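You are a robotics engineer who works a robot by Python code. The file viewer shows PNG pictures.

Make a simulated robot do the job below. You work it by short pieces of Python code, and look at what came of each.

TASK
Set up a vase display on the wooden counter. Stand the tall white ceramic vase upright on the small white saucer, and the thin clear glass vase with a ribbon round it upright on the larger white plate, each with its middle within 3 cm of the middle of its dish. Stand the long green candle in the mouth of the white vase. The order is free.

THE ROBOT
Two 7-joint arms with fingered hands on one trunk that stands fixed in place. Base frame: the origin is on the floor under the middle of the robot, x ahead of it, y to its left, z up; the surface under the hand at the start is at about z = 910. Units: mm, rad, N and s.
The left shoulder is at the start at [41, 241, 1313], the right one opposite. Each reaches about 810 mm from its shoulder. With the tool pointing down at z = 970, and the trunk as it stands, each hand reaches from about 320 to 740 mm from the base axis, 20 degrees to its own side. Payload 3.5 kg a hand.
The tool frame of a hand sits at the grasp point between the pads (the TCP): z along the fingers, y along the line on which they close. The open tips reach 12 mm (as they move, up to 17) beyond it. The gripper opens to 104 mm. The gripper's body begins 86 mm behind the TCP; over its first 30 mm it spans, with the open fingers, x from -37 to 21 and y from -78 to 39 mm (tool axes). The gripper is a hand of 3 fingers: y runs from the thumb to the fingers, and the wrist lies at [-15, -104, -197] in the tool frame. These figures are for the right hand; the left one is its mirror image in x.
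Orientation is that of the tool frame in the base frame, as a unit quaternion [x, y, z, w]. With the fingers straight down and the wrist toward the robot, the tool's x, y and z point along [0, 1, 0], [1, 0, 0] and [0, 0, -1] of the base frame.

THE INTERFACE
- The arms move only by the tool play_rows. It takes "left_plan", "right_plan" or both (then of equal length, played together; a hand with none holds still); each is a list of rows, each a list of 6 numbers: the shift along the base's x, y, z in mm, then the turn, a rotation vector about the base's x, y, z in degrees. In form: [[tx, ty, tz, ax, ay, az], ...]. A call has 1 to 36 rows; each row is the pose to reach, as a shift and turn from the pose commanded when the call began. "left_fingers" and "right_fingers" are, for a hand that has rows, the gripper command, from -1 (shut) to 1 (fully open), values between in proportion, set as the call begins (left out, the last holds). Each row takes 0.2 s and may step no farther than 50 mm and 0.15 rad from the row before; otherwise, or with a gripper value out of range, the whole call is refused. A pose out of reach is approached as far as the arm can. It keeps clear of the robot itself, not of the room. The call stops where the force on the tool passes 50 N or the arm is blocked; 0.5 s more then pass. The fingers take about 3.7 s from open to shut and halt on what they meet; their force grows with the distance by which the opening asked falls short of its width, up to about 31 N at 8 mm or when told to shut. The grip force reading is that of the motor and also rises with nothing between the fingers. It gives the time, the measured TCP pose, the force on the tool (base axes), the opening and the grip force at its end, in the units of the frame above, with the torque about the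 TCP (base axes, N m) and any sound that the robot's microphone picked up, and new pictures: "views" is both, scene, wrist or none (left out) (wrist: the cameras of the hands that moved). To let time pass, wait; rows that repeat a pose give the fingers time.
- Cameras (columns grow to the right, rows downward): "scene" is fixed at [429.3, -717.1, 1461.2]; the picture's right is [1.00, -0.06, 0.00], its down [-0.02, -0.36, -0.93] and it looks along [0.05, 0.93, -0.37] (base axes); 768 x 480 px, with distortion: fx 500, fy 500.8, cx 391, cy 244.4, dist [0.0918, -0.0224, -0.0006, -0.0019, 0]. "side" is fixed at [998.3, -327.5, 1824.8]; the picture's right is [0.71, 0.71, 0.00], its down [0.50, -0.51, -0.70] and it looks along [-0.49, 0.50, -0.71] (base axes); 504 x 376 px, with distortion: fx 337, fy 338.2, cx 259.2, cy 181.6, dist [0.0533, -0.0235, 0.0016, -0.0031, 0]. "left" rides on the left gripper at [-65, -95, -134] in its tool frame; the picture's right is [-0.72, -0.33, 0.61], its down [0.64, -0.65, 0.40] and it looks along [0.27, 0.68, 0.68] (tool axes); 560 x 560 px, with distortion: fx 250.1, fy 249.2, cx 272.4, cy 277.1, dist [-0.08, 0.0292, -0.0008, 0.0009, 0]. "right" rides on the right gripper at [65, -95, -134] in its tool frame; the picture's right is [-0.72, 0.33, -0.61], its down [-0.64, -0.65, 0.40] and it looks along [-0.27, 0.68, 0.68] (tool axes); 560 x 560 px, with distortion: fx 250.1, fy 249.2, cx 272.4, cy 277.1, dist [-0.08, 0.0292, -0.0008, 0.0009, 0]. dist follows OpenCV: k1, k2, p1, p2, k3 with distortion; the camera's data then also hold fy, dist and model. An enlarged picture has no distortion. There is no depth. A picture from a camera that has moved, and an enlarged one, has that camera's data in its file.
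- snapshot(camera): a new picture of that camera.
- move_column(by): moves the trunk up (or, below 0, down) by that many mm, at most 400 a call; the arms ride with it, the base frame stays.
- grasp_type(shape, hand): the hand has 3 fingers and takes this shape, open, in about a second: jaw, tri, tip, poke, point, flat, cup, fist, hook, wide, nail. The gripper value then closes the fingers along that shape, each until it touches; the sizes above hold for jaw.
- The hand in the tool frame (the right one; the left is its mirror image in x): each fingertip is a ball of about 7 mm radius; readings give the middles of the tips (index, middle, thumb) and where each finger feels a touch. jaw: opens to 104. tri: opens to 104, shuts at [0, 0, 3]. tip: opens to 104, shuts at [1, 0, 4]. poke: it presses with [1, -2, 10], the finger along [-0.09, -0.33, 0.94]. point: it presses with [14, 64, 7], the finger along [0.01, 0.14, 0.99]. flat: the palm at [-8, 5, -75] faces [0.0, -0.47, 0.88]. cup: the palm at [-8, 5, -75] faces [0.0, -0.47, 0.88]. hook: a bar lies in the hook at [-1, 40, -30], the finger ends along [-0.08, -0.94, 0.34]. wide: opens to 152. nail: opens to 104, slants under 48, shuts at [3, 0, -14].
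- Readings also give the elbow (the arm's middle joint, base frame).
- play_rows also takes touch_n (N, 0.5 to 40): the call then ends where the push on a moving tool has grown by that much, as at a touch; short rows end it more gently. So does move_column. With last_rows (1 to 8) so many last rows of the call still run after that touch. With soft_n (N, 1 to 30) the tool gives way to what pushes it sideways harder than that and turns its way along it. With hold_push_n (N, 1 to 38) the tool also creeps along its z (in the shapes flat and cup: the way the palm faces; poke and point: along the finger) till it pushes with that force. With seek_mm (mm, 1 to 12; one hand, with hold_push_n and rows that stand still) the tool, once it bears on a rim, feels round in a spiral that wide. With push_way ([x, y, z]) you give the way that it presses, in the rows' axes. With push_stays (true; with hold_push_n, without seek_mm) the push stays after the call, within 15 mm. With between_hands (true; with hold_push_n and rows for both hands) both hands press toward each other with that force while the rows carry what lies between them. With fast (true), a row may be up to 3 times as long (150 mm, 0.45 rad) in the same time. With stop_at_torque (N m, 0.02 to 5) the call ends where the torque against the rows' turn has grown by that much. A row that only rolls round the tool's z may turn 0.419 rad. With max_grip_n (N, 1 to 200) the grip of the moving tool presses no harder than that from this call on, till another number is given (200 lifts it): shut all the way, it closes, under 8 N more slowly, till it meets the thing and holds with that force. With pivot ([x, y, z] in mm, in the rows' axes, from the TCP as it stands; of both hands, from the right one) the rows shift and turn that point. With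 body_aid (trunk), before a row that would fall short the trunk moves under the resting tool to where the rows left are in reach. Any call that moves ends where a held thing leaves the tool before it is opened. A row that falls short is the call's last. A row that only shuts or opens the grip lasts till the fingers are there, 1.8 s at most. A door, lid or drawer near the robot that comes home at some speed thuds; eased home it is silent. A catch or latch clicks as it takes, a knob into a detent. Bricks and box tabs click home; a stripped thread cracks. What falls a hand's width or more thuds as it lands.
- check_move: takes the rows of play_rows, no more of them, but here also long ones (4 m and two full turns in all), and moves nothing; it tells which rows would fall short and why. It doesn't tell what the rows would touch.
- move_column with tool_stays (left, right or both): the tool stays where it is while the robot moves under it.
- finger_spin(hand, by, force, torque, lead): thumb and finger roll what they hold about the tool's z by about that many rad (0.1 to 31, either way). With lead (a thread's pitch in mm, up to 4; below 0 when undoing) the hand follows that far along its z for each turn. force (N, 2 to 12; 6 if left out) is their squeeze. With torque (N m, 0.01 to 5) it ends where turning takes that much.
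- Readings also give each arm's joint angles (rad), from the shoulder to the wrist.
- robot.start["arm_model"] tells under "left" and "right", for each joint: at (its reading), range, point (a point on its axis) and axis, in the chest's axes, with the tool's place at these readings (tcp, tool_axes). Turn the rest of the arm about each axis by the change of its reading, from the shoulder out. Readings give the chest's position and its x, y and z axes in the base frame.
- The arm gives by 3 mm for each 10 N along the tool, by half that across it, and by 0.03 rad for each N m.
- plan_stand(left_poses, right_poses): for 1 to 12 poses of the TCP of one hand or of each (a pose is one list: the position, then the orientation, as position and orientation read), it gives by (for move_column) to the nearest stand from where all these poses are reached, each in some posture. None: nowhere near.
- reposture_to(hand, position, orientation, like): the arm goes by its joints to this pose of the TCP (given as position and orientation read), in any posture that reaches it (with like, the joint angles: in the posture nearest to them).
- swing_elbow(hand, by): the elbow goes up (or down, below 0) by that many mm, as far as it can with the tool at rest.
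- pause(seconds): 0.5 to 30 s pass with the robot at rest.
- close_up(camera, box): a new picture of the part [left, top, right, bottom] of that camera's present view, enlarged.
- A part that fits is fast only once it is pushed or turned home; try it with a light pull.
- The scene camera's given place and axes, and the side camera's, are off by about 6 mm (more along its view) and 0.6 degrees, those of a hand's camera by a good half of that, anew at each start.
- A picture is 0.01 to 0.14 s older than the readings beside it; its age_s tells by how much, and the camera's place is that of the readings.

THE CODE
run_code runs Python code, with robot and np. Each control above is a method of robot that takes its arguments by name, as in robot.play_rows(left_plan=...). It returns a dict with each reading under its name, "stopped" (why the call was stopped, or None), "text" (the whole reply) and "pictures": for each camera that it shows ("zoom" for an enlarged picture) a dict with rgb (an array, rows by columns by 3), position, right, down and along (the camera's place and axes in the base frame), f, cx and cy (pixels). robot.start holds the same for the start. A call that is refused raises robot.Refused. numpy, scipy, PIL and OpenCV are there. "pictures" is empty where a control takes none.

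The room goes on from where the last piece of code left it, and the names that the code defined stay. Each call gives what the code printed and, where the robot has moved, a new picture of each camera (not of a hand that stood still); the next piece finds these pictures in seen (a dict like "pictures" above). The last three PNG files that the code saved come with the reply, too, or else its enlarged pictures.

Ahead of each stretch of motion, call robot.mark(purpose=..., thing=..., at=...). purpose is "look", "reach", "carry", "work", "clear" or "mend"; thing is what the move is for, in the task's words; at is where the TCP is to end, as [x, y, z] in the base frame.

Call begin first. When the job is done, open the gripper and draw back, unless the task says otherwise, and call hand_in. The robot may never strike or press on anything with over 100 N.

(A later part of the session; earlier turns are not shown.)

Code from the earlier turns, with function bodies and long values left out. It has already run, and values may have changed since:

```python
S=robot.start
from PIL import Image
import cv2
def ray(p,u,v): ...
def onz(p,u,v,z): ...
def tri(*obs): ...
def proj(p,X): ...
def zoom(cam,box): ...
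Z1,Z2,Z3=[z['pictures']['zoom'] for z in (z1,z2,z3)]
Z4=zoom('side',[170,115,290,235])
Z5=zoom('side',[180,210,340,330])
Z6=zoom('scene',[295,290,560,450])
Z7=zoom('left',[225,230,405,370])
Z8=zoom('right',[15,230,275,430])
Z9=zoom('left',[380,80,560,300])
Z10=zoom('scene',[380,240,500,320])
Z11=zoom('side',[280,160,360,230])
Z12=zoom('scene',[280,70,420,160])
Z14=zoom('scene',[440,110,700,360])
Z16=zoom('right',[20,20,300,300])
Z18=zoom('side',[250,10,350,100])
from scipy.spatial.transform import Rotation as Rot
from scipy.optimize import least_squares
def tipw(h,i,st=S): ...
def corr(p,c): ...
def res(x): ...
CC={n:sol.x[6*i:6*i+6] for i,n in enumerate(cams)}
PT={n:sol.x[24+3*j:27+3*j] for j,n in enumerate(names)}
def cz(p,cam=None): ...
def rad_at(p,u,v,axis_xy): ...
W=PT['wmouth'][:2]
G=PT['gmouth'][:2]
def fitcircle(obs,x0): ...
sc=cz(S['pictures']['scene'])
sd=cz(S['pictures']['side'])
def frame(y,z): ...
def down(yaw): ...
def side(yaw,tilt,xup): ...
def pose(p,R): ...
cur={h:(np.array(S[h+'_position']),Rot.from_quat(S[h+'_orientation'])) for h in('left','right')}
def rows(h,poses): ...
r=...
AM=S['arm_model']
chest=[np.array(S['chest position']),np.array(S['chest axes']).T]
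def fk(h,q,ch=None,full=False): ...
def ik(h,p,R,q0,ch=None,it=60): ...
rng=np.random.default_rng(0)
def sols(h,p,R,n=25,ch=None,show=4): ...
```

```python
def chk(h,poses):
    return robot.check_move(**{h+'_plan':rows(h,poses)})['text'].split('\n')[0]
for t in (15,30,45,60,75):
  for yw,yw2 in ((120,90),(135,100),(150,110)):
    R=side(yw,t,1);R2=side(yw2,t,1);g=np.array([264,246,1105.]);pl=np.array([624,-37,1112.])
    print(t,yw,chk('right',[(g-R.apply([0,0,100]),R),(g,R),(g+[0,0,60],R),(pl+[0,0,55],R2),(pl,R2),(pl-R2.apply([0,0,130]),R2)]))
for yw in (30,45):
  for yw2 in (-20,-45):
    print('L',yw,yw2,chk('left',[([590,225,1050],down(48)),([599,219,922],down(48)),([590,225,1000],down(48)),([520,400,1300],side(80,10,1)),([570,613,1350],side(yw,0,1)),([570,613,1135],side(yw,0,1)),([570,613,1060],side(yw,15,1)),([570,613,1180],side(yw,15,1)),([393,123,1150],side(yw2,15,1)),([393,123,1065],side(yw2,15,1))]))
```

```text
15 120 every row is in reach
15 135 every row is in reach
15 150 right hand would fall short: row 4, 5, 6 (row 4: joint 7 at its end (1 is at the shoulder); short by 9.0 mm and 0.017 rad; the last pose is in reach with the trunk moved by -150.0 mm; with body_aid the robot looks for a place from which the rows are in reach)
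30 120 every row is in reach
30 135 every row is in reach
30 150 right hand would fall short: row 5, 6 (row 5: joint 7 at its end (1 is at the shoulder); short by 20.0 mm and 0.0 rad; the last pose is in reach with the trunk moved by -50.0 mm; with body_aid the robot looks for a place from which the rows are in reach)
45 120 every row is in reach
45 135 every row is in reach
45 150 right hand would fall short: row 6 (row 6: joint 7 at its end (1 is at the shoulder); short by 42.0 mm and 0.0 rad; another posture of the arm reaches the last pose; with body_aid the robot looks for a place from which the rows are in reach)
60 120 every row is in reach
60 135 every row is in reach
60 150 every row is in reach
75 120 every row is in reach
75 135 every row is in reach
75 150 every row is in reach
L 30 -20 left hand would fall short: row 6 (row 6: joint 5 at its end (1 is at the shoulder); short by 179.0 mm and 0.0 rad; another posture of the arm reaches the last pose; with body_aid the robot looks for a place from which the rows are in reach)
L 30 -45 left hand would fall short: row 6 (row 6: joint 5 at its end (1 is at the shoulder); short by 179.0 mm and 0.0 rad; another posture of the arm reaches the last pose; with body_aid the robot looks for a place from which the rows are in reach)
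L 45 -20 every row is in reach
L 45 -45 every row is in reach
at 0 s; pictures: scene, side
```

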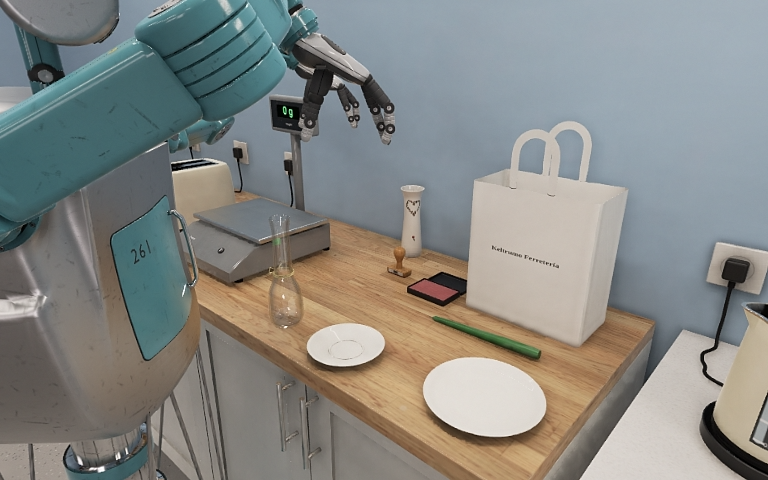

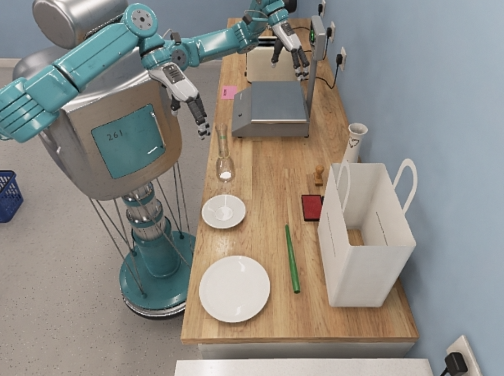

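```python
from scipy.spatial.transform import Slerp,RotationSpline
from scipy.interpolate import PchipInterpolator
def path(start,wps,step=35,astep=.11,ease=True,nmin=2):
    P=np.array([start[0]]+[w[0] for w in wps],float);Rs=[start[1]]+[w[1] for w in wps]
    d=[max(np.linalg.norm(P[i+1]-P[i])/step,(Rs[i+1]*Rs[i].inv()).magnitude()/astep,1e-3) for i in range(len(wps))]
    s=np.concatenate([[0],np.cumsum(d)]);fp=PchipInterpolator(s,P);fr=Slerp(s,Rot.concatenate(Rs))
    ss=np.linspace(0,s[-1],400);pp=fp(ss);rr=fr(ss)
    dl=np.maximum(np.linalg.norm(np.diff(pp,axis=0),axis=1)/step,(rr[1:]*rr[:-1].inv()).magnitude()/astep)
    L=np.concatenate([[0],np.cumsum(dl)]);n=nmin
    while True:
        i=np.arange(n);w=np.minimum(1,np.minimum(i+1,n-i)/3) if ease else np.ones(n)
        if w.sum()>=L[-1]:break
        n+=1
    u=np.clip(np.interp(np.cumsum(w)/w.sum()*L[-1],L,ss),0,s[-1])
    return [(fp(a),fr(a)) for a in u]
def sim(h,q,start,wps):
    for w in wps:
        mj=0
        for p,R in path(start,[w],ease=False):
            q2,e,P=ik(h,p,R,q);mj=max(mj,abs(q2-q).max());q=q2
        start=w;print('   ',np.round(w[0]),q.round(2),'e%.3f'%e,'el',P[3].round(0),'wr',P[5].round(0),'dq%.2f'%mj)
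    return q
for t,yw,yw2 in ((10,125,80),(20,125,80),(65,135,100),(75,135,100)):
    R=side(yw,t,1);R2=side(yw2,t,1);print(t,yw)
    sim('right',np.array(S['right_joint angles']),cur['right'],[(g-R.apply([0,0,100]),R),(g,R),(pl+[0,0,55],R2),(pl,R2),(pl-R2.apply([0,0,130]),R2)])
print('left')
q=sim('left',np.array(S['left_joint angles']),cur['left'],[([590,225,1050],down(48)),([599,219,922],down(48)),([590,225,1000],down(48)),([520,400,1300],side(80,10,1)),([570,613,1350],side(45,0,1)),([570,613,1135],side(45,0,1)),([570,613,1060],side(45,15,1)),([570,613,1180],side(45,15,1)),([393,123,1150],side(-40,15,1)),([393,123,1065],side(-40,15,1))])
```

```text
10 125
    [ 320.  165. 1122.] [ 1.1   0.39 -1.54  1.84 -1.45  0.12 -2.32] e0.000 el [ 291. -329. 1167.] wr [ 348.  -56. 1142.] dq0.51
    [ 264.  246. 1105.] [ 0.76  0.12 -1.35  1.77 -2.22  0.36 -1.87] e0.000 el [ 242. -248. 1087.] wr [ 291.   25. 1124.] dq0.43
    [ 624.  -37. 1167.] [ 0.96  0.55 -0.94  1.49 -2.07  0.3  -1.76] e0.000 el [ 262. -377. 1159.] wr [ 487. -213. 1186.] dq0.07
    [ 624.  -37. 1112.] [ 0.97  0.55 -1.13  1.39 -1.88  0.1  -1.92] e0.000 el [ 262. -377. 1158.] wr [ 487. -213. 1131.] dq0.13
    [ 602. -163. 1135.] [ 1.49  0.91 -1.9   1.5  -2.02 -0.33 -1.33] e0.000 el [ 244. -461. 1275.] wr [ 465. -339. 1154.] dq0.31
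20 125
    [ 318.  169. 1139.] [ 1.08  0.36 -1.39  1.93 -2.01  0.42 -1.84] e0.001 el [ 292. -321. 1165.] wr [ 342.  -47. 1192.] dq0.17
    [ 264.  246. 1105.] [ 0.87  0.11 -1.38  1.84 -2.4   0.53 -1.68] e0.000 el [ 264. -244. 1108.] wr [ 288.   30. 1158.] dq0.16
    [ 624.  -37. 1167.] [ 1.08  0.58 -1.04  1.53 -2.19  0.45 -1.63] e0.000 el [ 275. -384. 1186.] wr [ 488. -207. 1220.] dq0.07
    [ 624.  -37. 1112.] [ 1.01  0.56 -1.08  1.45 -2.19  0.32 -1.7 ] e0.000 el [ 267. -378. 1167.] wr [ 488. -207. 1165.] dq0.07
    [ 603. -157. 1156.] [ 1.14  0.93 -1.21  1.59 -1.47  0.27 -2.19] e0.000 el [ 224. -465. 1227.] wr [ 467. -327. 1210.] dq0.24
65 135
    [ 294.  216. 1196.] [ 1.61 -0.06 -1.37  1.81 -1.97  1.13 -1.86] e0.000 el [ 340. -196. 1312.] wr [ 289.   74. 1368.] dq0.09
    [ 264.  246. 1105.] [ 1.45 -0.15 -1.56  1.78 -2.23  1.04 -1.73] e0.000 el [ 330. -167. 1262.] wr [ 259.  103. 1277.] dq0.09
    [ 624.  -37. 1167.] [ 1.57  0.4  -1.38  1.23 -1.79  0.96 -2.32] e0.000 el [ 329. -333. 1303.] wr [ 538. -151. 1339.] dq0.11
    [ 624.  -37. 1112.] [ 1.48  0.41 -1.42  1.23 -1.84  0.86 -2.31] e0.000 el [ 326. -333. 1276.] wr [ 538. -151. 1284.] dq0.05
    [ 634.  -91. 1230.] [ 1.67  0.47 -1.32  1.16 -1.65  1.07 -2.48] e0.000 el [ 321. -353. 1332.] wr [ 548. -205. 1402.] dq0.06
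75 135
    [ 282.  228. 1202.] [ 1.73 -0.18 -1.4   1.75 -1.96  1.24 -1.84] e0.000 el [ 330. -159. 1348.] wr [ 255.  107. 1388.] dq0.08
    [ 264.  246. 1105.] [ 1.58 -0.24 -1.61  1.75 -2.2   1.14 -1.71] e0.000 el [ 326. -140. 1297.] wr [ 237.  126. 1292.] dq0.08
    [ 624.  -37. 1167.] [ 1.66  0.34 -1.49  1.22 -1.85  1.03 -2.29] e0.000 el [ 334. -315. 1326.] wr [ 533. -120. 1354.] dq0.12
    [ 624.  -37. 1112.] [ 1.57  0.35 -1.53  1.23 -1.92  0.94 -2.25] e0.000 el [ 333. -316. 1299.] wr [ 533. -120. 1299.] dq0.05
    [ 630.  -70. 1238.] [ 1.77  0.38 -1.43  1.15 -1.73  1.14 -2.42] e0.000 el [ 328. -325. 1359.] wr [ 538. -153. 1424.] dq0.05
left
    [ 590  225 1050] [-1.15  2.57  0.89  1.66  1.18 -1.19  2.02] e0.179 el [ 295.  386. 1390.] wr [ 470.  205. 1268.] dq0.22
    [599 219 922] [-1.15  2.57  0.62  1.73  1.05 -0.89  2.24] e0.414 el [ 294.  391. 1384.] wr [ 444.  247. 1197.] dq0.08
    [ 590  225 1000] [-1.15  2.57  0.77  1.7   1.13 -1.07  2.12] e0.249 el [ 294.  388. 1387.] wr [ 459.  221. 1234.] dq0.06
    [ 520  400 1300] [-0.79  2.37  0.79  2.07  0.57 -1.69  0.54] e0.000 el [ 226.  437. 1451.] wr [ 384.  229. 1349.] dq0.10
    [ 570  613 1350] [-0.3   1.66  0.44  1.61  0.44 -0.23 -0.36] e0.000 el [  78.  540. 1340.] wr [ 357.  547. 1365.] dq0.25
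    [ 570  613 1135] [-1.15  1.84  0.51  1.47 -1.09 -0.71  1.36] e0.000 el [ 137.  527. 1323.] wr [ 357.  547. 1150.] dq0.40
    [ 570  613 1060] [-1.15  2.09  0.17  1.35 -1.   -0.74  1.78] e0.000 el [ 194.  500. 1341.] wr [ 364.  555. 1126.] dq0.20
    [ 570  613 1180] [-0.54  2.03 -0.08  1.54 -0.96 -0.45  1.64] e0.000 el [ 138.  513. 1404.] wr [ 364.  555. 1246.] dq0.16
    [ 393  123 1150] [-0.78  2.24  0.22  2.24 -2.13 -0.66  2.06] e0.000 el [ 201.  474. 1421.] wr [ 317.  323. 1216.] dq0.15
    [ 393  123 1065] [-1.15  2.27  0.34  2.09 -2.08 -0.73  1.84] e0.001 el [ 239.  464. 1359.] wr [ 317.  323. 1131.] dq0.13
at 0 s; pictures: none, as the robot has not moved
```

```python
last={}
def meas(h,r): return (np.array(r[h+'_position']),Rot.from_quat(r[h+'_orientation']))
def rep(h,r):
    p,R=meas(h,r)
    print(h,'stopped:',r['stopped'],'| t',r.get('clock'),'pos',p,'cmd',np.round(cur[h][0],1),'rot err',np.degrees((R*cur[h][1].inv()).as_rotvec()).round(2))
    print('   ',{k[len(h)+1:]:v for k,v in r.items() if k.startswith(h) and k not in(h+'_position',h+'_orientation')},r.get('chest position'))
    ex={k:v for k,v in r.items() if not k.startswith(('left','right','chest','trunk')) and k not in('text','pictures','stopped','clock')}
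    if ex: print('   ',ex)
def play(h,poses,fingers=None,**kw):
    a={h+'_plan':rows(h,poses)}
    if fingers is not None:a[h+'_fingers']=fingers
    r=robot.play_rows(**a,**kw);last[h]=r
    cur[h]=(np.array(poses[-1][0],float),poses[-1][1])
    rep(h,r)
    if r['stopped'] or 'hold_push_n' in kw: cur[h]=meas(h,r)
    if 'chest position' in r: chest[:]=[np.array(r['chest position']),np.array(r['chest axes']).T]
    return r
def go(h,wps,fingers=None,step=35,astep=.11,ease=True,**kw):
    return play(h,path(cur[h],wps,step,astep,ease),fingers,**kw)
def mark(pu,th,at): robot.mark(purpose=pu,thing=th,at=[float(a) for a in at])
Rg=side(135,65,1);g=np.array([264,246,1108.])
pre=g-Rg.apply([0,0,85])
pp=path(cur['right'],[(g-Rg.apply([0,0,150]),side(128,69,1)),(pre,Rg)]);print(len(pp),chk('right',pp))
mark('reach','thin clear glass vase',g)
r=play('right',pp,fingers=0.55)
```

```text
11 every row is in reach
right stopped: None | t 2.9 pos [ 289.8  219.3 1184. ] cmd [ 289.4  220.6 1185. ] rot err [ 0.33 -0.11 -0.15]
    {'ft_force': [0.1, 1.5, -0.2], 'torque': [-0.01, -0.01, -0.01], 'finger_gap': 80.5, 'grip_force': 0.1, 'shape': 'jaw', 'fingertips': [[6.0, 47.0, 3.7], [-11.0, 47.2, 3.9], [0.2, -47.6, 3.6]], 'joint angles': [1.806, -0.044, -1.573, 1.82, -1.894, 0.899, -1.73], 'elbow': [335.8, -198.1, 1364.5], "joints allow a turn about the tool's z of": [1.222, -0.698]} [20.4, 0.1, 1314.2]
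at 3 s; pictures: scene, right, side
```

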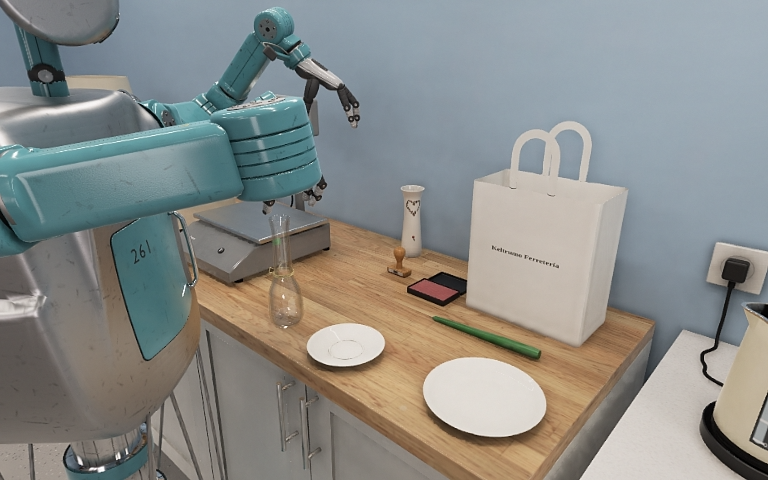

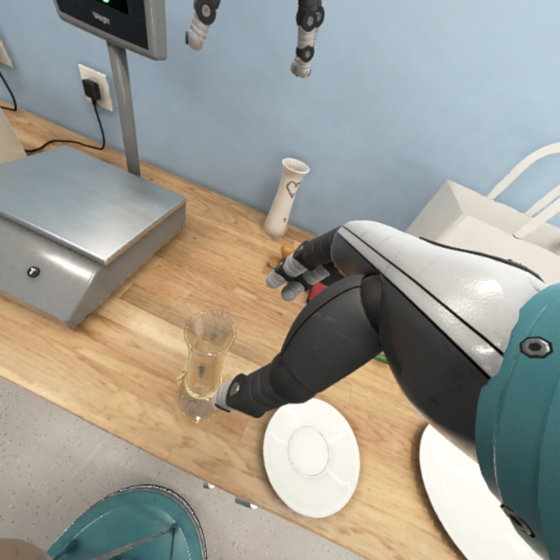

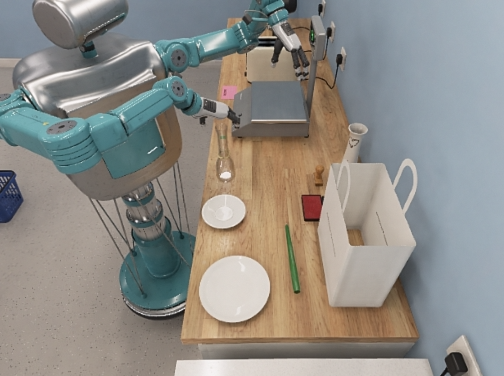

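```python
Y1=zoom('right',[150,270,310,430]);Y2=zoom('right',[240,140,345,245]);Y3=zoom('right',[245,390,385,530])
R0r=Rot.from_quat(S['right_orientation']);R0l=Rot.from_quat(S['left_orientation'])
def ch_(p,h,R):
    D=R*(R0r if h=='right' else R0l).inv();c=CC[h]
    return corr(p,np.concatenate([D.apply(c[:3]),D.apply(c[3:])]))
Rn=meas('right',r)[1]
for y in(Y1,Y2,Y3):y['cam']='right';y['R']=Rn
def circ(c,r,n=40):
    a=np.linspace(0,2*np.pi,n);return np.array(c)+r*np.stack([np.cos(a),np.sin(a),0*a],1)
def overlay(p,pts,name):
    im=np.ascontiguousarray(p['rgb']).copy()
    for u,v in proj(p,np.vstack(pts)):
        if abs(u)<5000 and abs(v)<5000: cv2.circle(im,(int(round(u)),int(round(v))),1,(255,0,0),-1)
    Image.fromarray(im).save(name)
overlay(ch_(Y1,'right',Rn),[circ(PT['gmouth'],20.6),circ(PT['ribbon'],22)]+[tipw('right',i,r) for i in range(3)],'a.png')
overlay(ch_(Y2,'right',Rn),[circ(PT['wmouth'],33),circ([*W,910],29)],'b.png')
overlay(ch_(Y3,'right',Rn),[circ([393.1,122.6,930.8],74.8),circ([393.1,122.8,917.3],34)],'c.png')
```

```text
at 3 s; pictures: a.png, b.png, c.png
```

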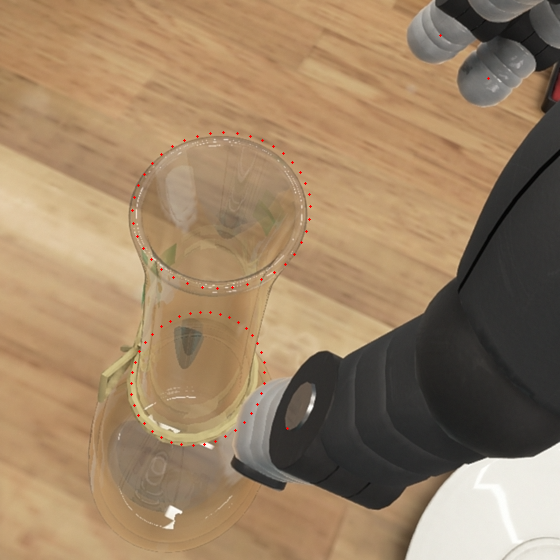

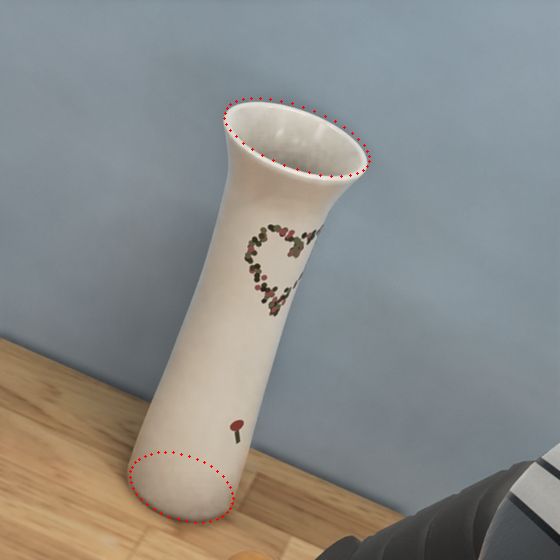

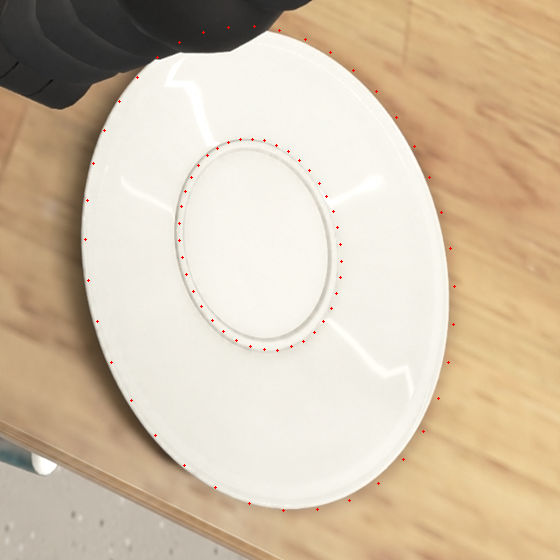

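```python
g=np.array([263.7,245.8,1103.])-Rg.apply([-2,0,5])
mark('reach','thin clear glass vase',g)
r=go('right',[(g,Rg)],fingers=0.15,step=22)
Y1=zoom('right',[170,230,350,410])
Rn=meas('right',r)[1]
overlay(ch_(Y1,'right',Rn),[circ([263.7,245.8,1147.7],20.6),circ([263.7,245.8,1103],17)]+[tipw('right',i,r) for i in range(3)],'a.png')
print([tipw('right',i,r) for i in range(3)])
```

```text
right stopped: None | t 4.5 pos [ 263.7  244.1 1107.7] cmd [ 263.9  245.6 1108.4] rot err [ 0.33 -0.11 -0.15]
    {'ft_force': [-0.7, -0.4, 0.8], 'torque': [-0.02, -0.03, 0.02], 'finger_gap': 59.5, 'grip_force': 0.0, 'shape': 'jaw', 'fingertips': [[5.6, 36.6, 4.0], [-11.2, 37.0, 3.7], [0.1, -38.7, 3.5]], 'joint angles': [1.552, -0.148, -1.628, 1.796, -2.192, 0.965, -1.649], 'elbow': [333.8, -165.3, 1288.7], "joints allow a turn about the tool's z of": [0.698, -0.524]} [20.2, 0.1, 1314.4]
[array([ 284.881,  274.714, 1106.657]), array([ 296.004,  264.15 , 1099.789]), array([ 235.16 ,  217.94 , 1104.367])]
at 5 s; pictures: scene, right, side, a.png
```

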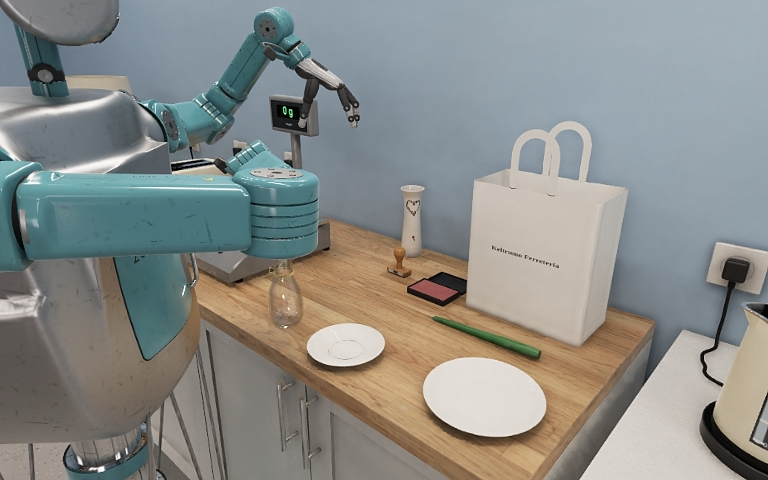

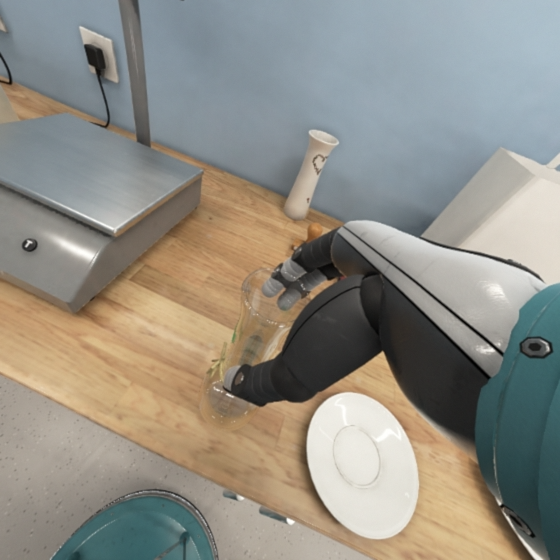

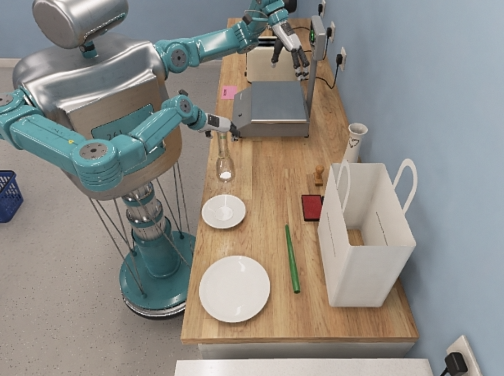

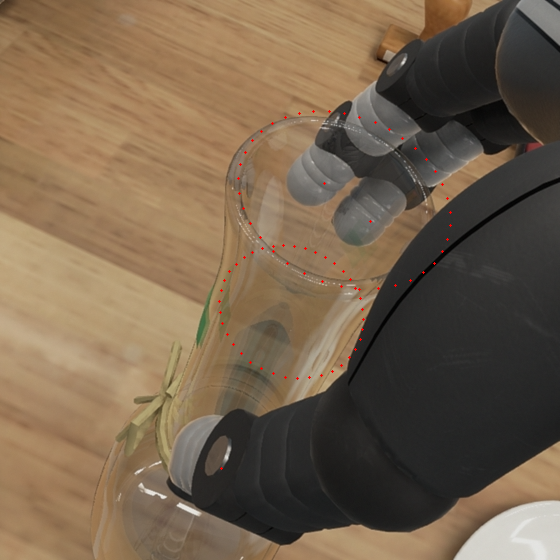

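```python
r=play('right',[cur['right']],fingers=-1,max_grip_n=14)
Y1=zoom('right',[170,230,350,430]);Y2=zoom('side',[180,105,280,195])
```

```text
right stopped: None | t 6.7 pos [ 264.1  244.  1107.7] cmd [ 263.9  245.6 1108.4] rot err [ 0.2  -0.05 -0.23]
    {'ft_force': [0.2, 0.3, -0.6], 'mean force': [0.15, 0.18, 0.13], 'torque': [0.0, 0.04, 0.0], 'finger_gap': 26.9, 'grip_force': 14.4, 'shape': 'jaw', 'fingertips': [[6.3, 17.9, 3.9], [-11.3, 19.0, 4.6], [0.3, -22.5, 2.8]], 'touch': [[5.6, 14.2, 3.0], [-10.0, 14.1, 4.0], [-0.3, -18.5, 2.2]], 'joint angles': [1.553, -0.148, -1.628, 1.794, -2.19, 0.965, -1.649], 'elbow': [333.8, -165.3, 1288.7], "joints allow a turn about the tool's z of": [0.698, -0.524]} [20.3, 0.2, 1314.3]
at 7 s; pictures: scene, right, side, 059_zoom.png, 060_zoom.png
```

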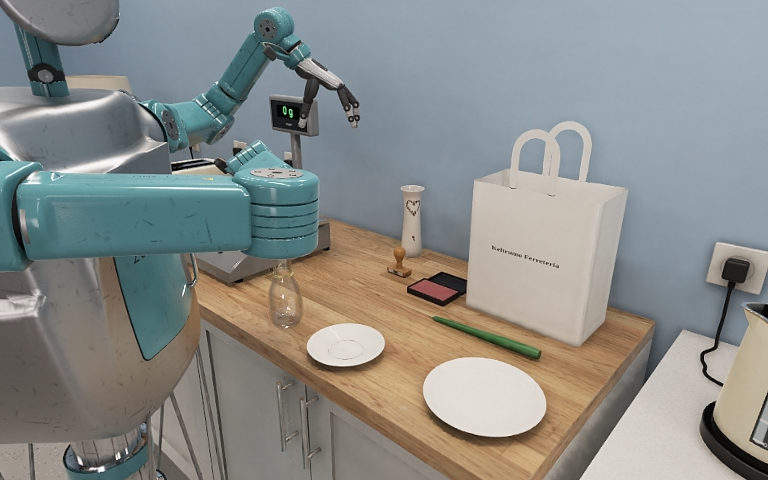

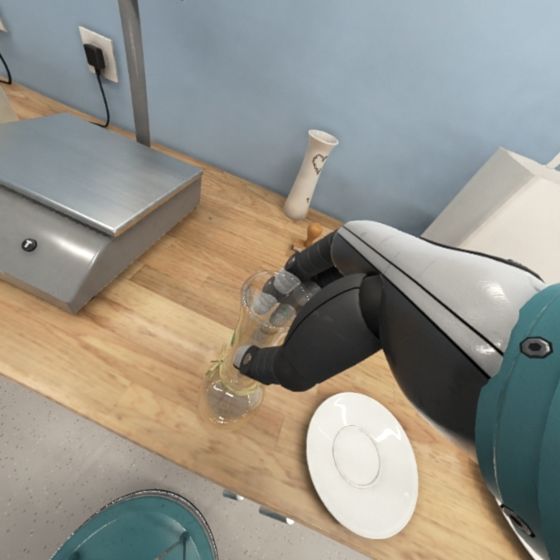

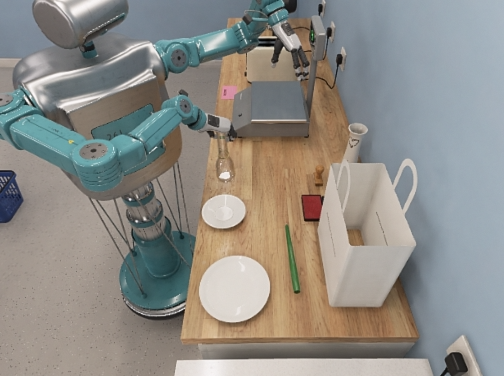

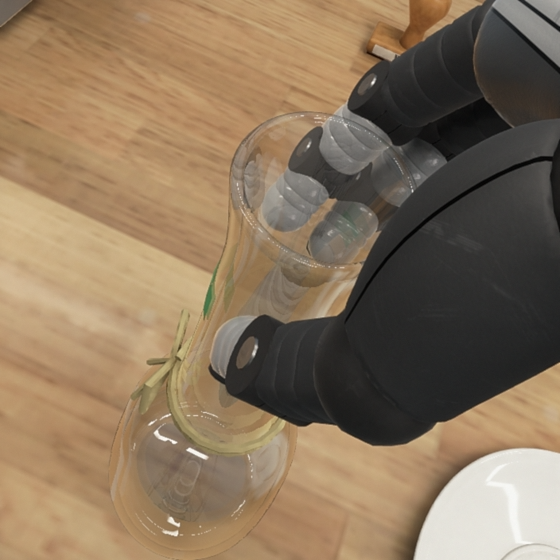

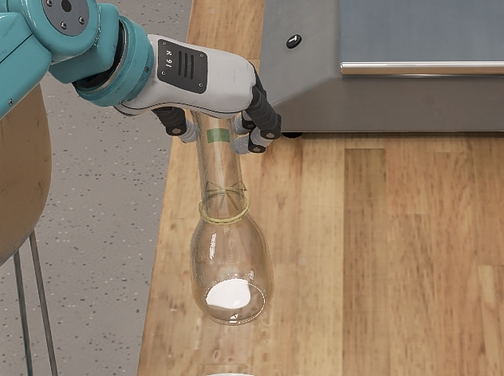

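```python
Rg2=side(105,65,1)
PL=np.array([623.7,-37.1])
off=Rg2.apply([-2,-1,4])
end=np.array([*PL,1103+32.])-off
pp=path(cur['right'],[(g+[0,0,30],Rg),(g+[45,-30,62],side(131,65,1)),(end+[-45,35,30],side(108,65,1)),(end,Rg2)],step=26)
print(len(pp),chk('right',pp))
mark('carry','thin clear glass vase',end-[0,0,27])
r=play('right',pp)
Y1=zoom('scene',[400,230,620,450]);Y2=zoom('side',[170,200,300,330]);Y3=zoom('right',[140,230,380,480])
```

```text
22 every row is in reach
right stopped: None | t 11.6 pos [ 624.5  -38.1 1139.9] cmd [ 624.6  -36.7 1139.5] rot err [ 0.21 -0.07 -0.29]
    {'ft_force': [1.0, 0.7, -3.0], 'torque': [0.03, -0.04, -0.02], 'finger_gap': 24.7, 'grip_force': 13.5, 'shape': 'jaw', 'fingertips': [[5.9, 17.5, 3.9], [-11.3, 19.0, 4.6], [0.3, -22.5, 2.8]], 'touch': [[5.1, 14.3, 4.7], [-10.3, 14.6, 4.7], [-1.5, -17.6, 2.8]], 'joint angles': [1.552, 0.401, -1.436, 1.18, -1.674, 0.874, -2.482], 'elbow': [329.6, -332.0, 1295.4], "joints allow a turn about the tool's z of": [1.222, -0.175]} [20.5, 0.0, 1314.3]
at 12 s; pictures: scene, right, side, 064_zoom.png, 065_zoom.png, 066_zoom.png
```

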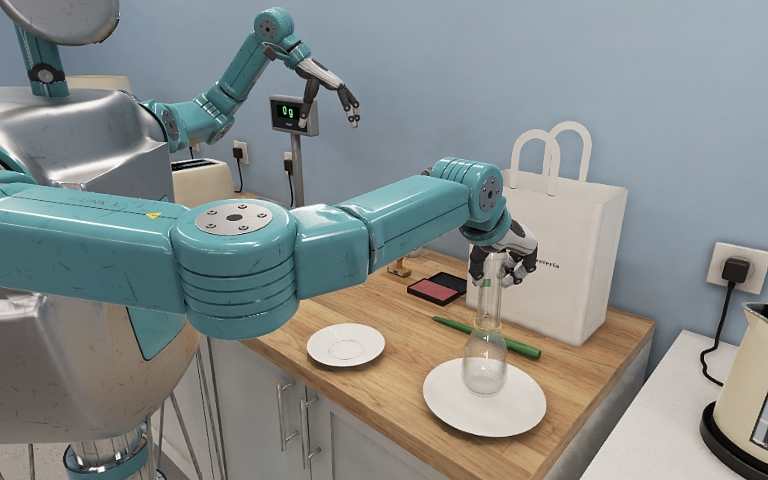

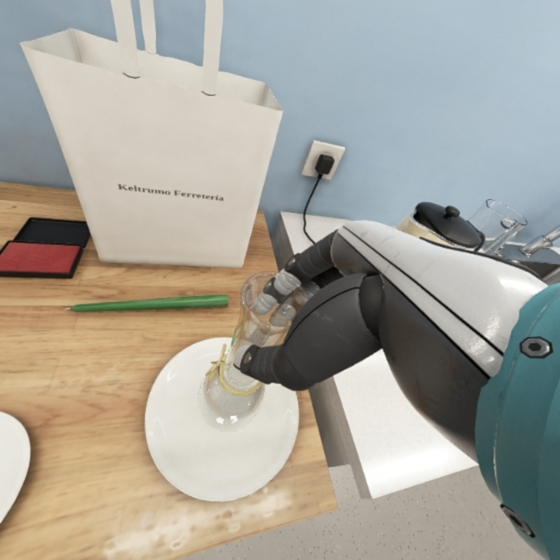

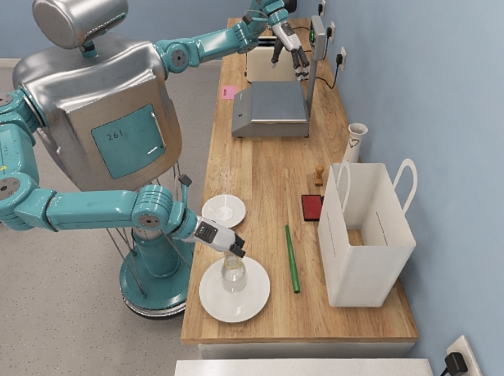

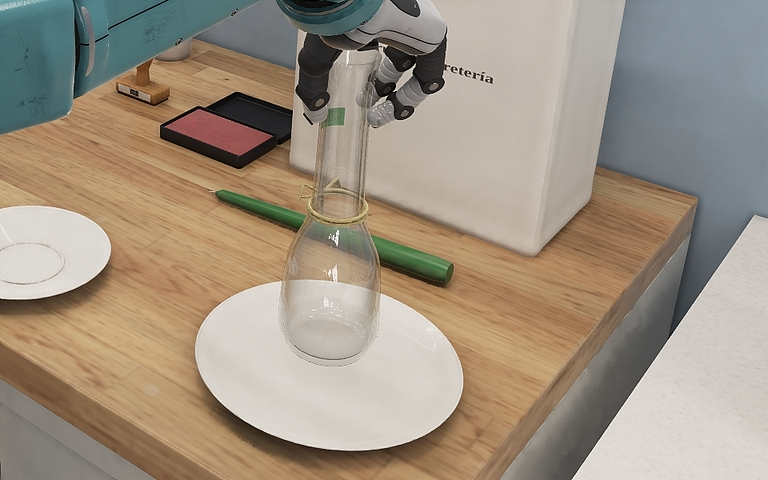

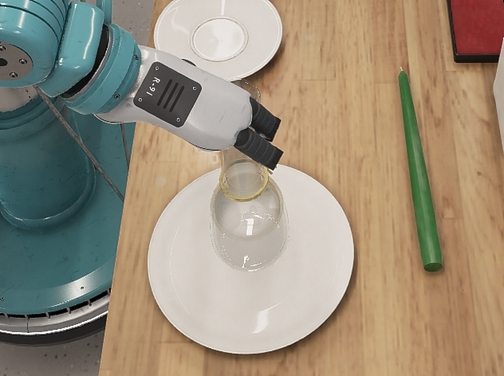

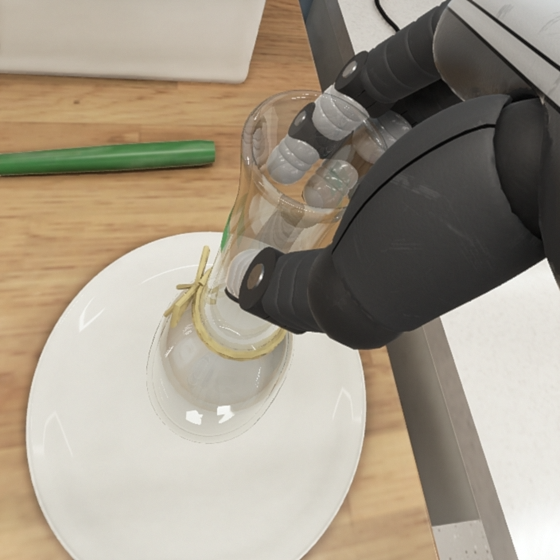

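```python
Rn=meas('right',r)[1]
print('ribbon',tri((cz(Y1,'scene'),338,206),(cz(Y2,'side'),243,178)))
print('base',tri((cz(Y1,'scene'),328,344),(cz(Y2,'side'),250,245)))
ov=[circ([*PL,929.6],100),circ([*PL,942],28),circ([*PL,1061.5],22),circ([*PL,1179.7],20.6)]
Yc=ch_(zoom('right',[50,215,240,395]),'right',Rn)
overlay(cz(Y1,'scene'),ov,'a.png');overlay(ch_(Y3,'right',Rn),ov,'b.png');overlay(Yc,[PT['wick'],PT['butt']],'c.png')
```

```text
ribbon (array([ 622.8,  -37.7, 1059.7]), [0.2, 0.2])
base (array([623.4, -38.3, 941.2]), [0.2, 0.2])
at 12 s; pictures: a.png, b.png, c.png
```

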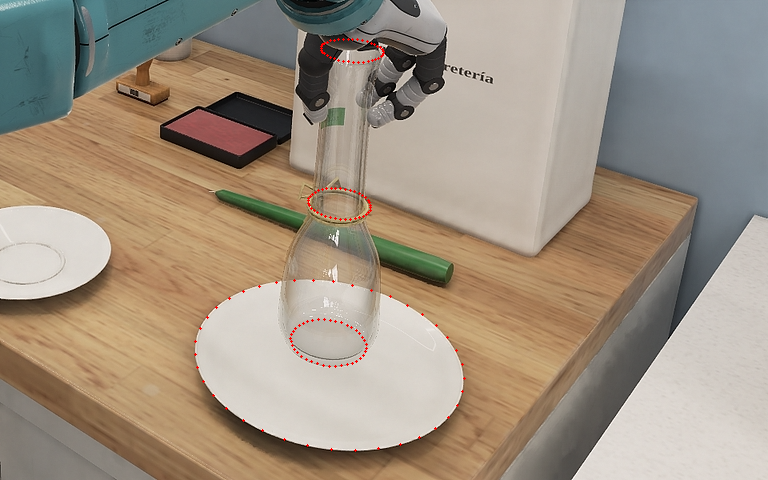

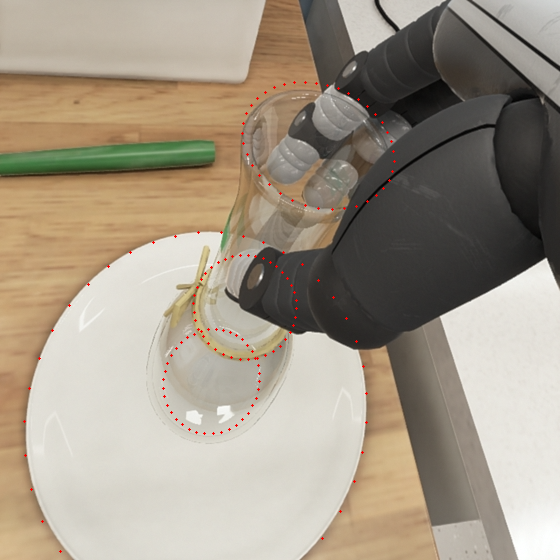

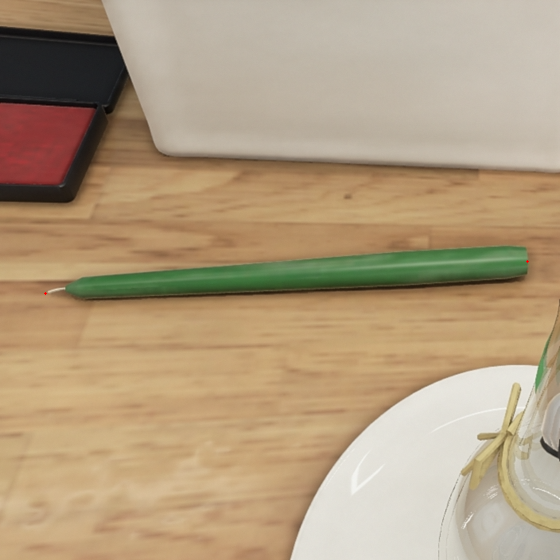

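```python
p0,R0=cur['right']
mark('carry','thin clear glass vase',p0-[0,0,26])
r=play('right',[(p0-[0,0,d],R0) for d in (5,10,15,19,22,24,26,28,30,32,34)],touch_n=2.5)
Y1=zoom('scene',[400,230,620,450])
```

```text
right stopped: stopped in row 9 (right hand): the force on the tool changed by as much as was asked; the commanded pose now lies on the row's line, as far along as the tool got | t 13.9 pos [ 625.4  -37.4 1113.8] cmd [ 624.6  -36.7 1105.5] rot err [ 0.05 -0.09 -0.29]
    {'ft_force': [1.3, 1.0, -1.1], 'torque': [-0.02, -0.01, 0.02], 'finger_gap': 24.9, 'grip_force': 14.0, 'shape': 'jaw', 'fingertips': [[5.9, 17.5, 3.9], [-11.3, 19.0, 4.6], [0.3, -22.5, 2.8]], 'touch': [[5.2, 13.9, 4.2], [-10.4, 13.6, 4.4], [-1.3, -18.1, 2.4]], 'joint angles': [1.51, 0.393, -1.449, 1.168, -1.696, 0.833, -2.489], 'elbow': [326.0, -330.9, 1281.9], "joints allow a turn about the tool's z of": [1.222, -0.175]} [20.4, 0.1, 1314.3]
    {'stopped in row 9 (right hand)': "the force on the tool changed by as much as was asked; the commanded pose now lies on the row's line, as far along as the tool got"}
at 14 s; pictures: scene, right, side, 070_zoom.png
```

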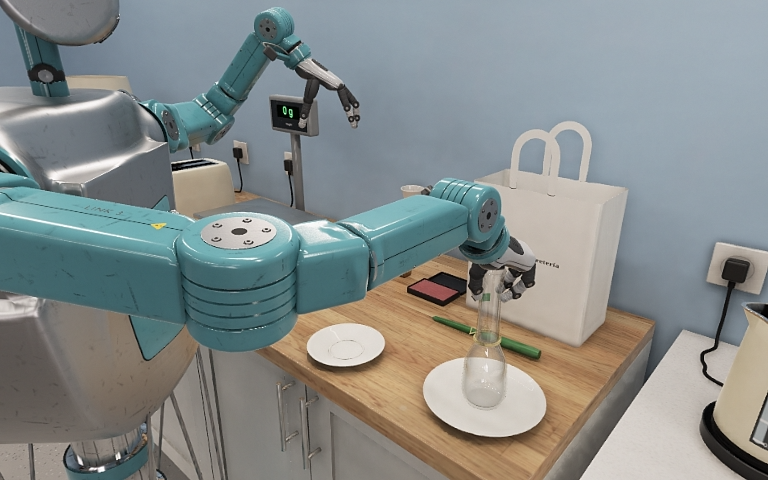

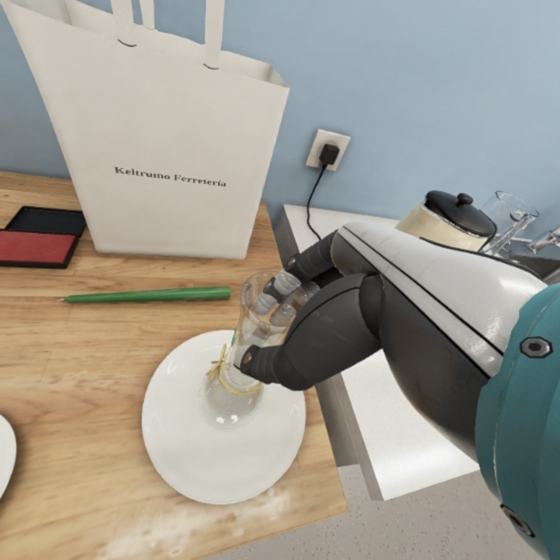

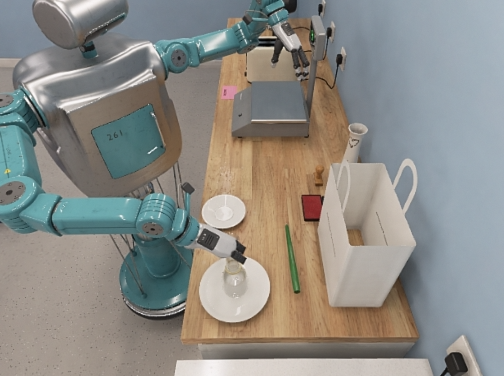

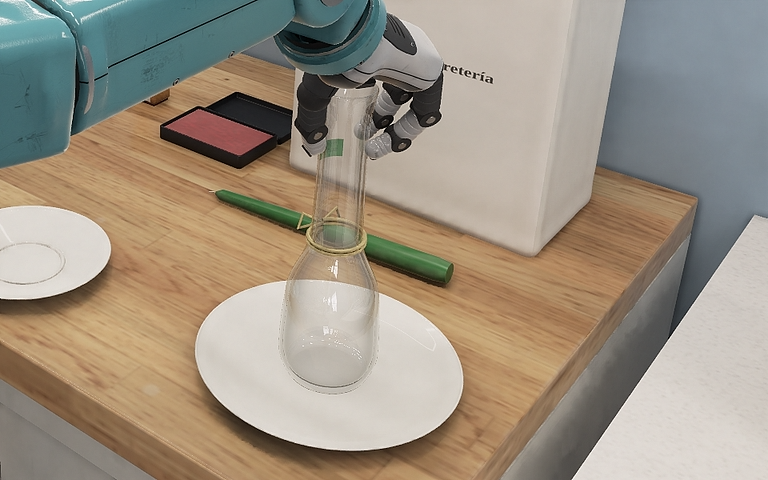

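```python
cur['right']=(np.array([624.6,-36.7,1113.6]),Rg2)
p0=cur['right'][0];park=np.array([440,-110,1400.])
pp=path(cur['right'],[(p0-Rg2.apply([0,0,80]),Rg2),(park,Rg2)],step=38)
print(len(pp),chk('right',pp))
mark('clear','thin clear glass vase',park)
r=play('right',[cur['right']],fingers=0.35)
r=play('right',pp)
```

```text
13 every row is in reach
right stopped: None | t 15.5 pos [ 625.4  -36.2 1113.1] cmd [ 624.6  -36.7 1113.6] rot err [ 0.16 -0.18 -0.22]
    {'ft_force': [0.6, -0.1, 0.9], 'mean force': [0.23, -0.08, -0.17], 'torque': [0.0, 0.0, -0.02], 'finger_gap': 72.2, 'grip_force': 0.1, 'shape': 'jaw', 'fingertips': [[6.0, 42.8, 4.5], [-11.7, 42.1, 3.4], [-1.1, -44.4, 2.8]], 'joint angles': [1.51, 0.394, -1.449, 1.168, -1.695, 0.833, -2.491], 'elbow': [326.0, -330.9, 1281.9], "joints allow a turn about the tool's z of": [1.222, -0.175]} [20.3, 0.1, 1314.3]
right stopped: None | t 18.5 pos [ 440.7 -110.6 1400.8] cmd [ 440. -110. 1400.] rot err [ 0.21 -0.07 -0.29]
    {'ft_force': [-0.5, 0.2, 2.0], 'torque': [0.0, 0.01, 0.0], 'finger_gap': 72.3, 'grip_force': 0.1, 'shape': 'jaw', 'fingertips': [[6.0, 42.8, 4.5], [-11.7, 42.1, 3.4], [-1.1, -44.4, 2.8]], 'joint angles': [2.035, 0.782, -1.208, 1.761, -1.377, 1.403, -2.138], 'elbow': [251.7, -433.7, 1414.1], "joints allow a turn about the tool's z of": [1.92, -0.698]} [21.1, 0.8, 1315.3]
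at 19 s; pictures: scene, right, side
```

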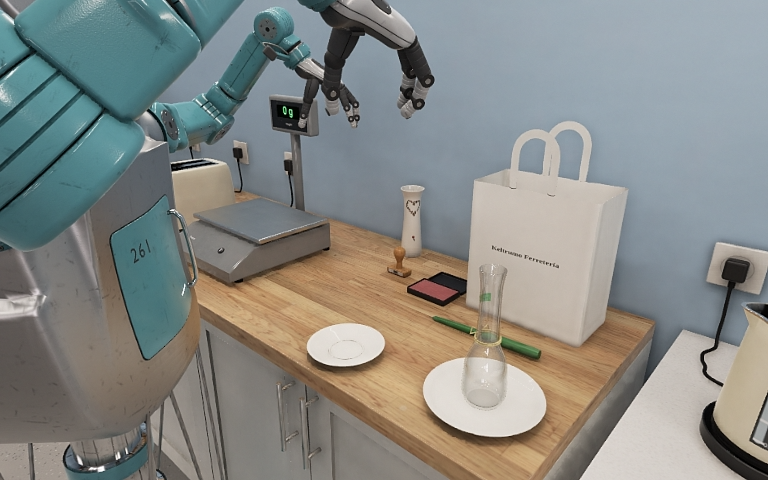

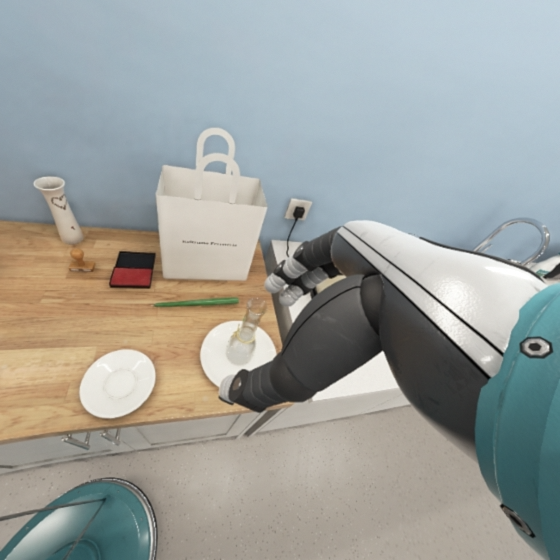

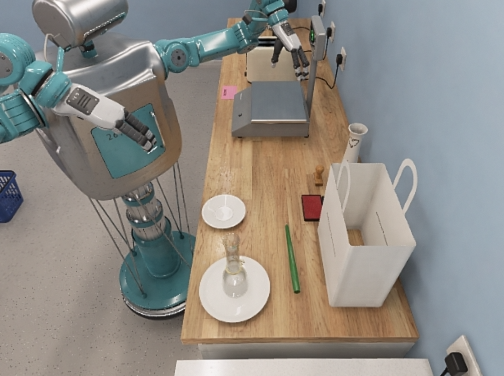

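```python
wt=tri((cz(Z10),337,465),(cz(Z11),70,346),(Yc,65,289),(cz(Z9),204,393));print(wt)
tip=wt[0].copy();butt=PT['butt']
dc=(butt-tip);print(np.linalg.norm(dc));dc/=np.linalg.norm(dc)
yawc=np.degrees(np.arctan2(dc[1],dc[0]))+90;print(yawc)
Rc=down(yawc)
gc=tip+dc*28;gc[2]=921
gc=gc-Rc.apply([0,-1,0])
pp=path(cur['left'],[(gc+[-25,5,130],down(yawc-4)),(gc+[0,0,30],Rc)],step=36)
print(gc,len(pp),chk('left',pp+[(gc,Rc)]))
mark('reach','long green candle',gc)
r=play('left',pp,fingers=-0.3)
```

```text
(array([578.2, 237.3, 916.2]), [1.0, 0.7, 0.9, 0.8])
242.01453594656127
48.087946577351026
[599.697 219.348 921.   ] 17 left hand would fall short: row 12, 13, 14, 15, 16, 17, 18 (row 12: joint 1, 2 at its end (1 is at the shoulder); short by 15.0 mm and 0.035 rad; another posture of the arm reaches the last pose; with body_aid the robot looks for a place from which the rows are in reach)
left stopped: None | t 21.4 pos [ 554.6  235.1 1095.9] cmd [599.7 219.3 951. ] rot err [ -0.3   -0.13 -10.55]
    {'ft_force': [-0.7, -1.1, -0.8], 'torque': [0.02, -0.01, -0.01], 'finger_gap': 35.0, 'grip_force': 0.1, 'shape': 'jaw', 'fingertips': [[-6.3, 25.1, 4.3], [11.5, 24.8, 4.2], [0.1, -25.8, 3.0]], 'joint angles': [-1.159, 2.559, 1.005, 1.705, 1.164, -1.302, 1.868], 'elbow': [296.4, 384.9, 1389.5], 'hand out of reach, approached as far as the arm can': 'row 12 (row 12: joint 1, 2 at its end (1 is at the shoulder); short by 12.0 mm and 0.035 rad)', "joints allow a turn about the tool's z of": [1.222, 0.0]} [20.8, -1.2, 1314.2]
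at 21 s; pictures: scene, left, side
```

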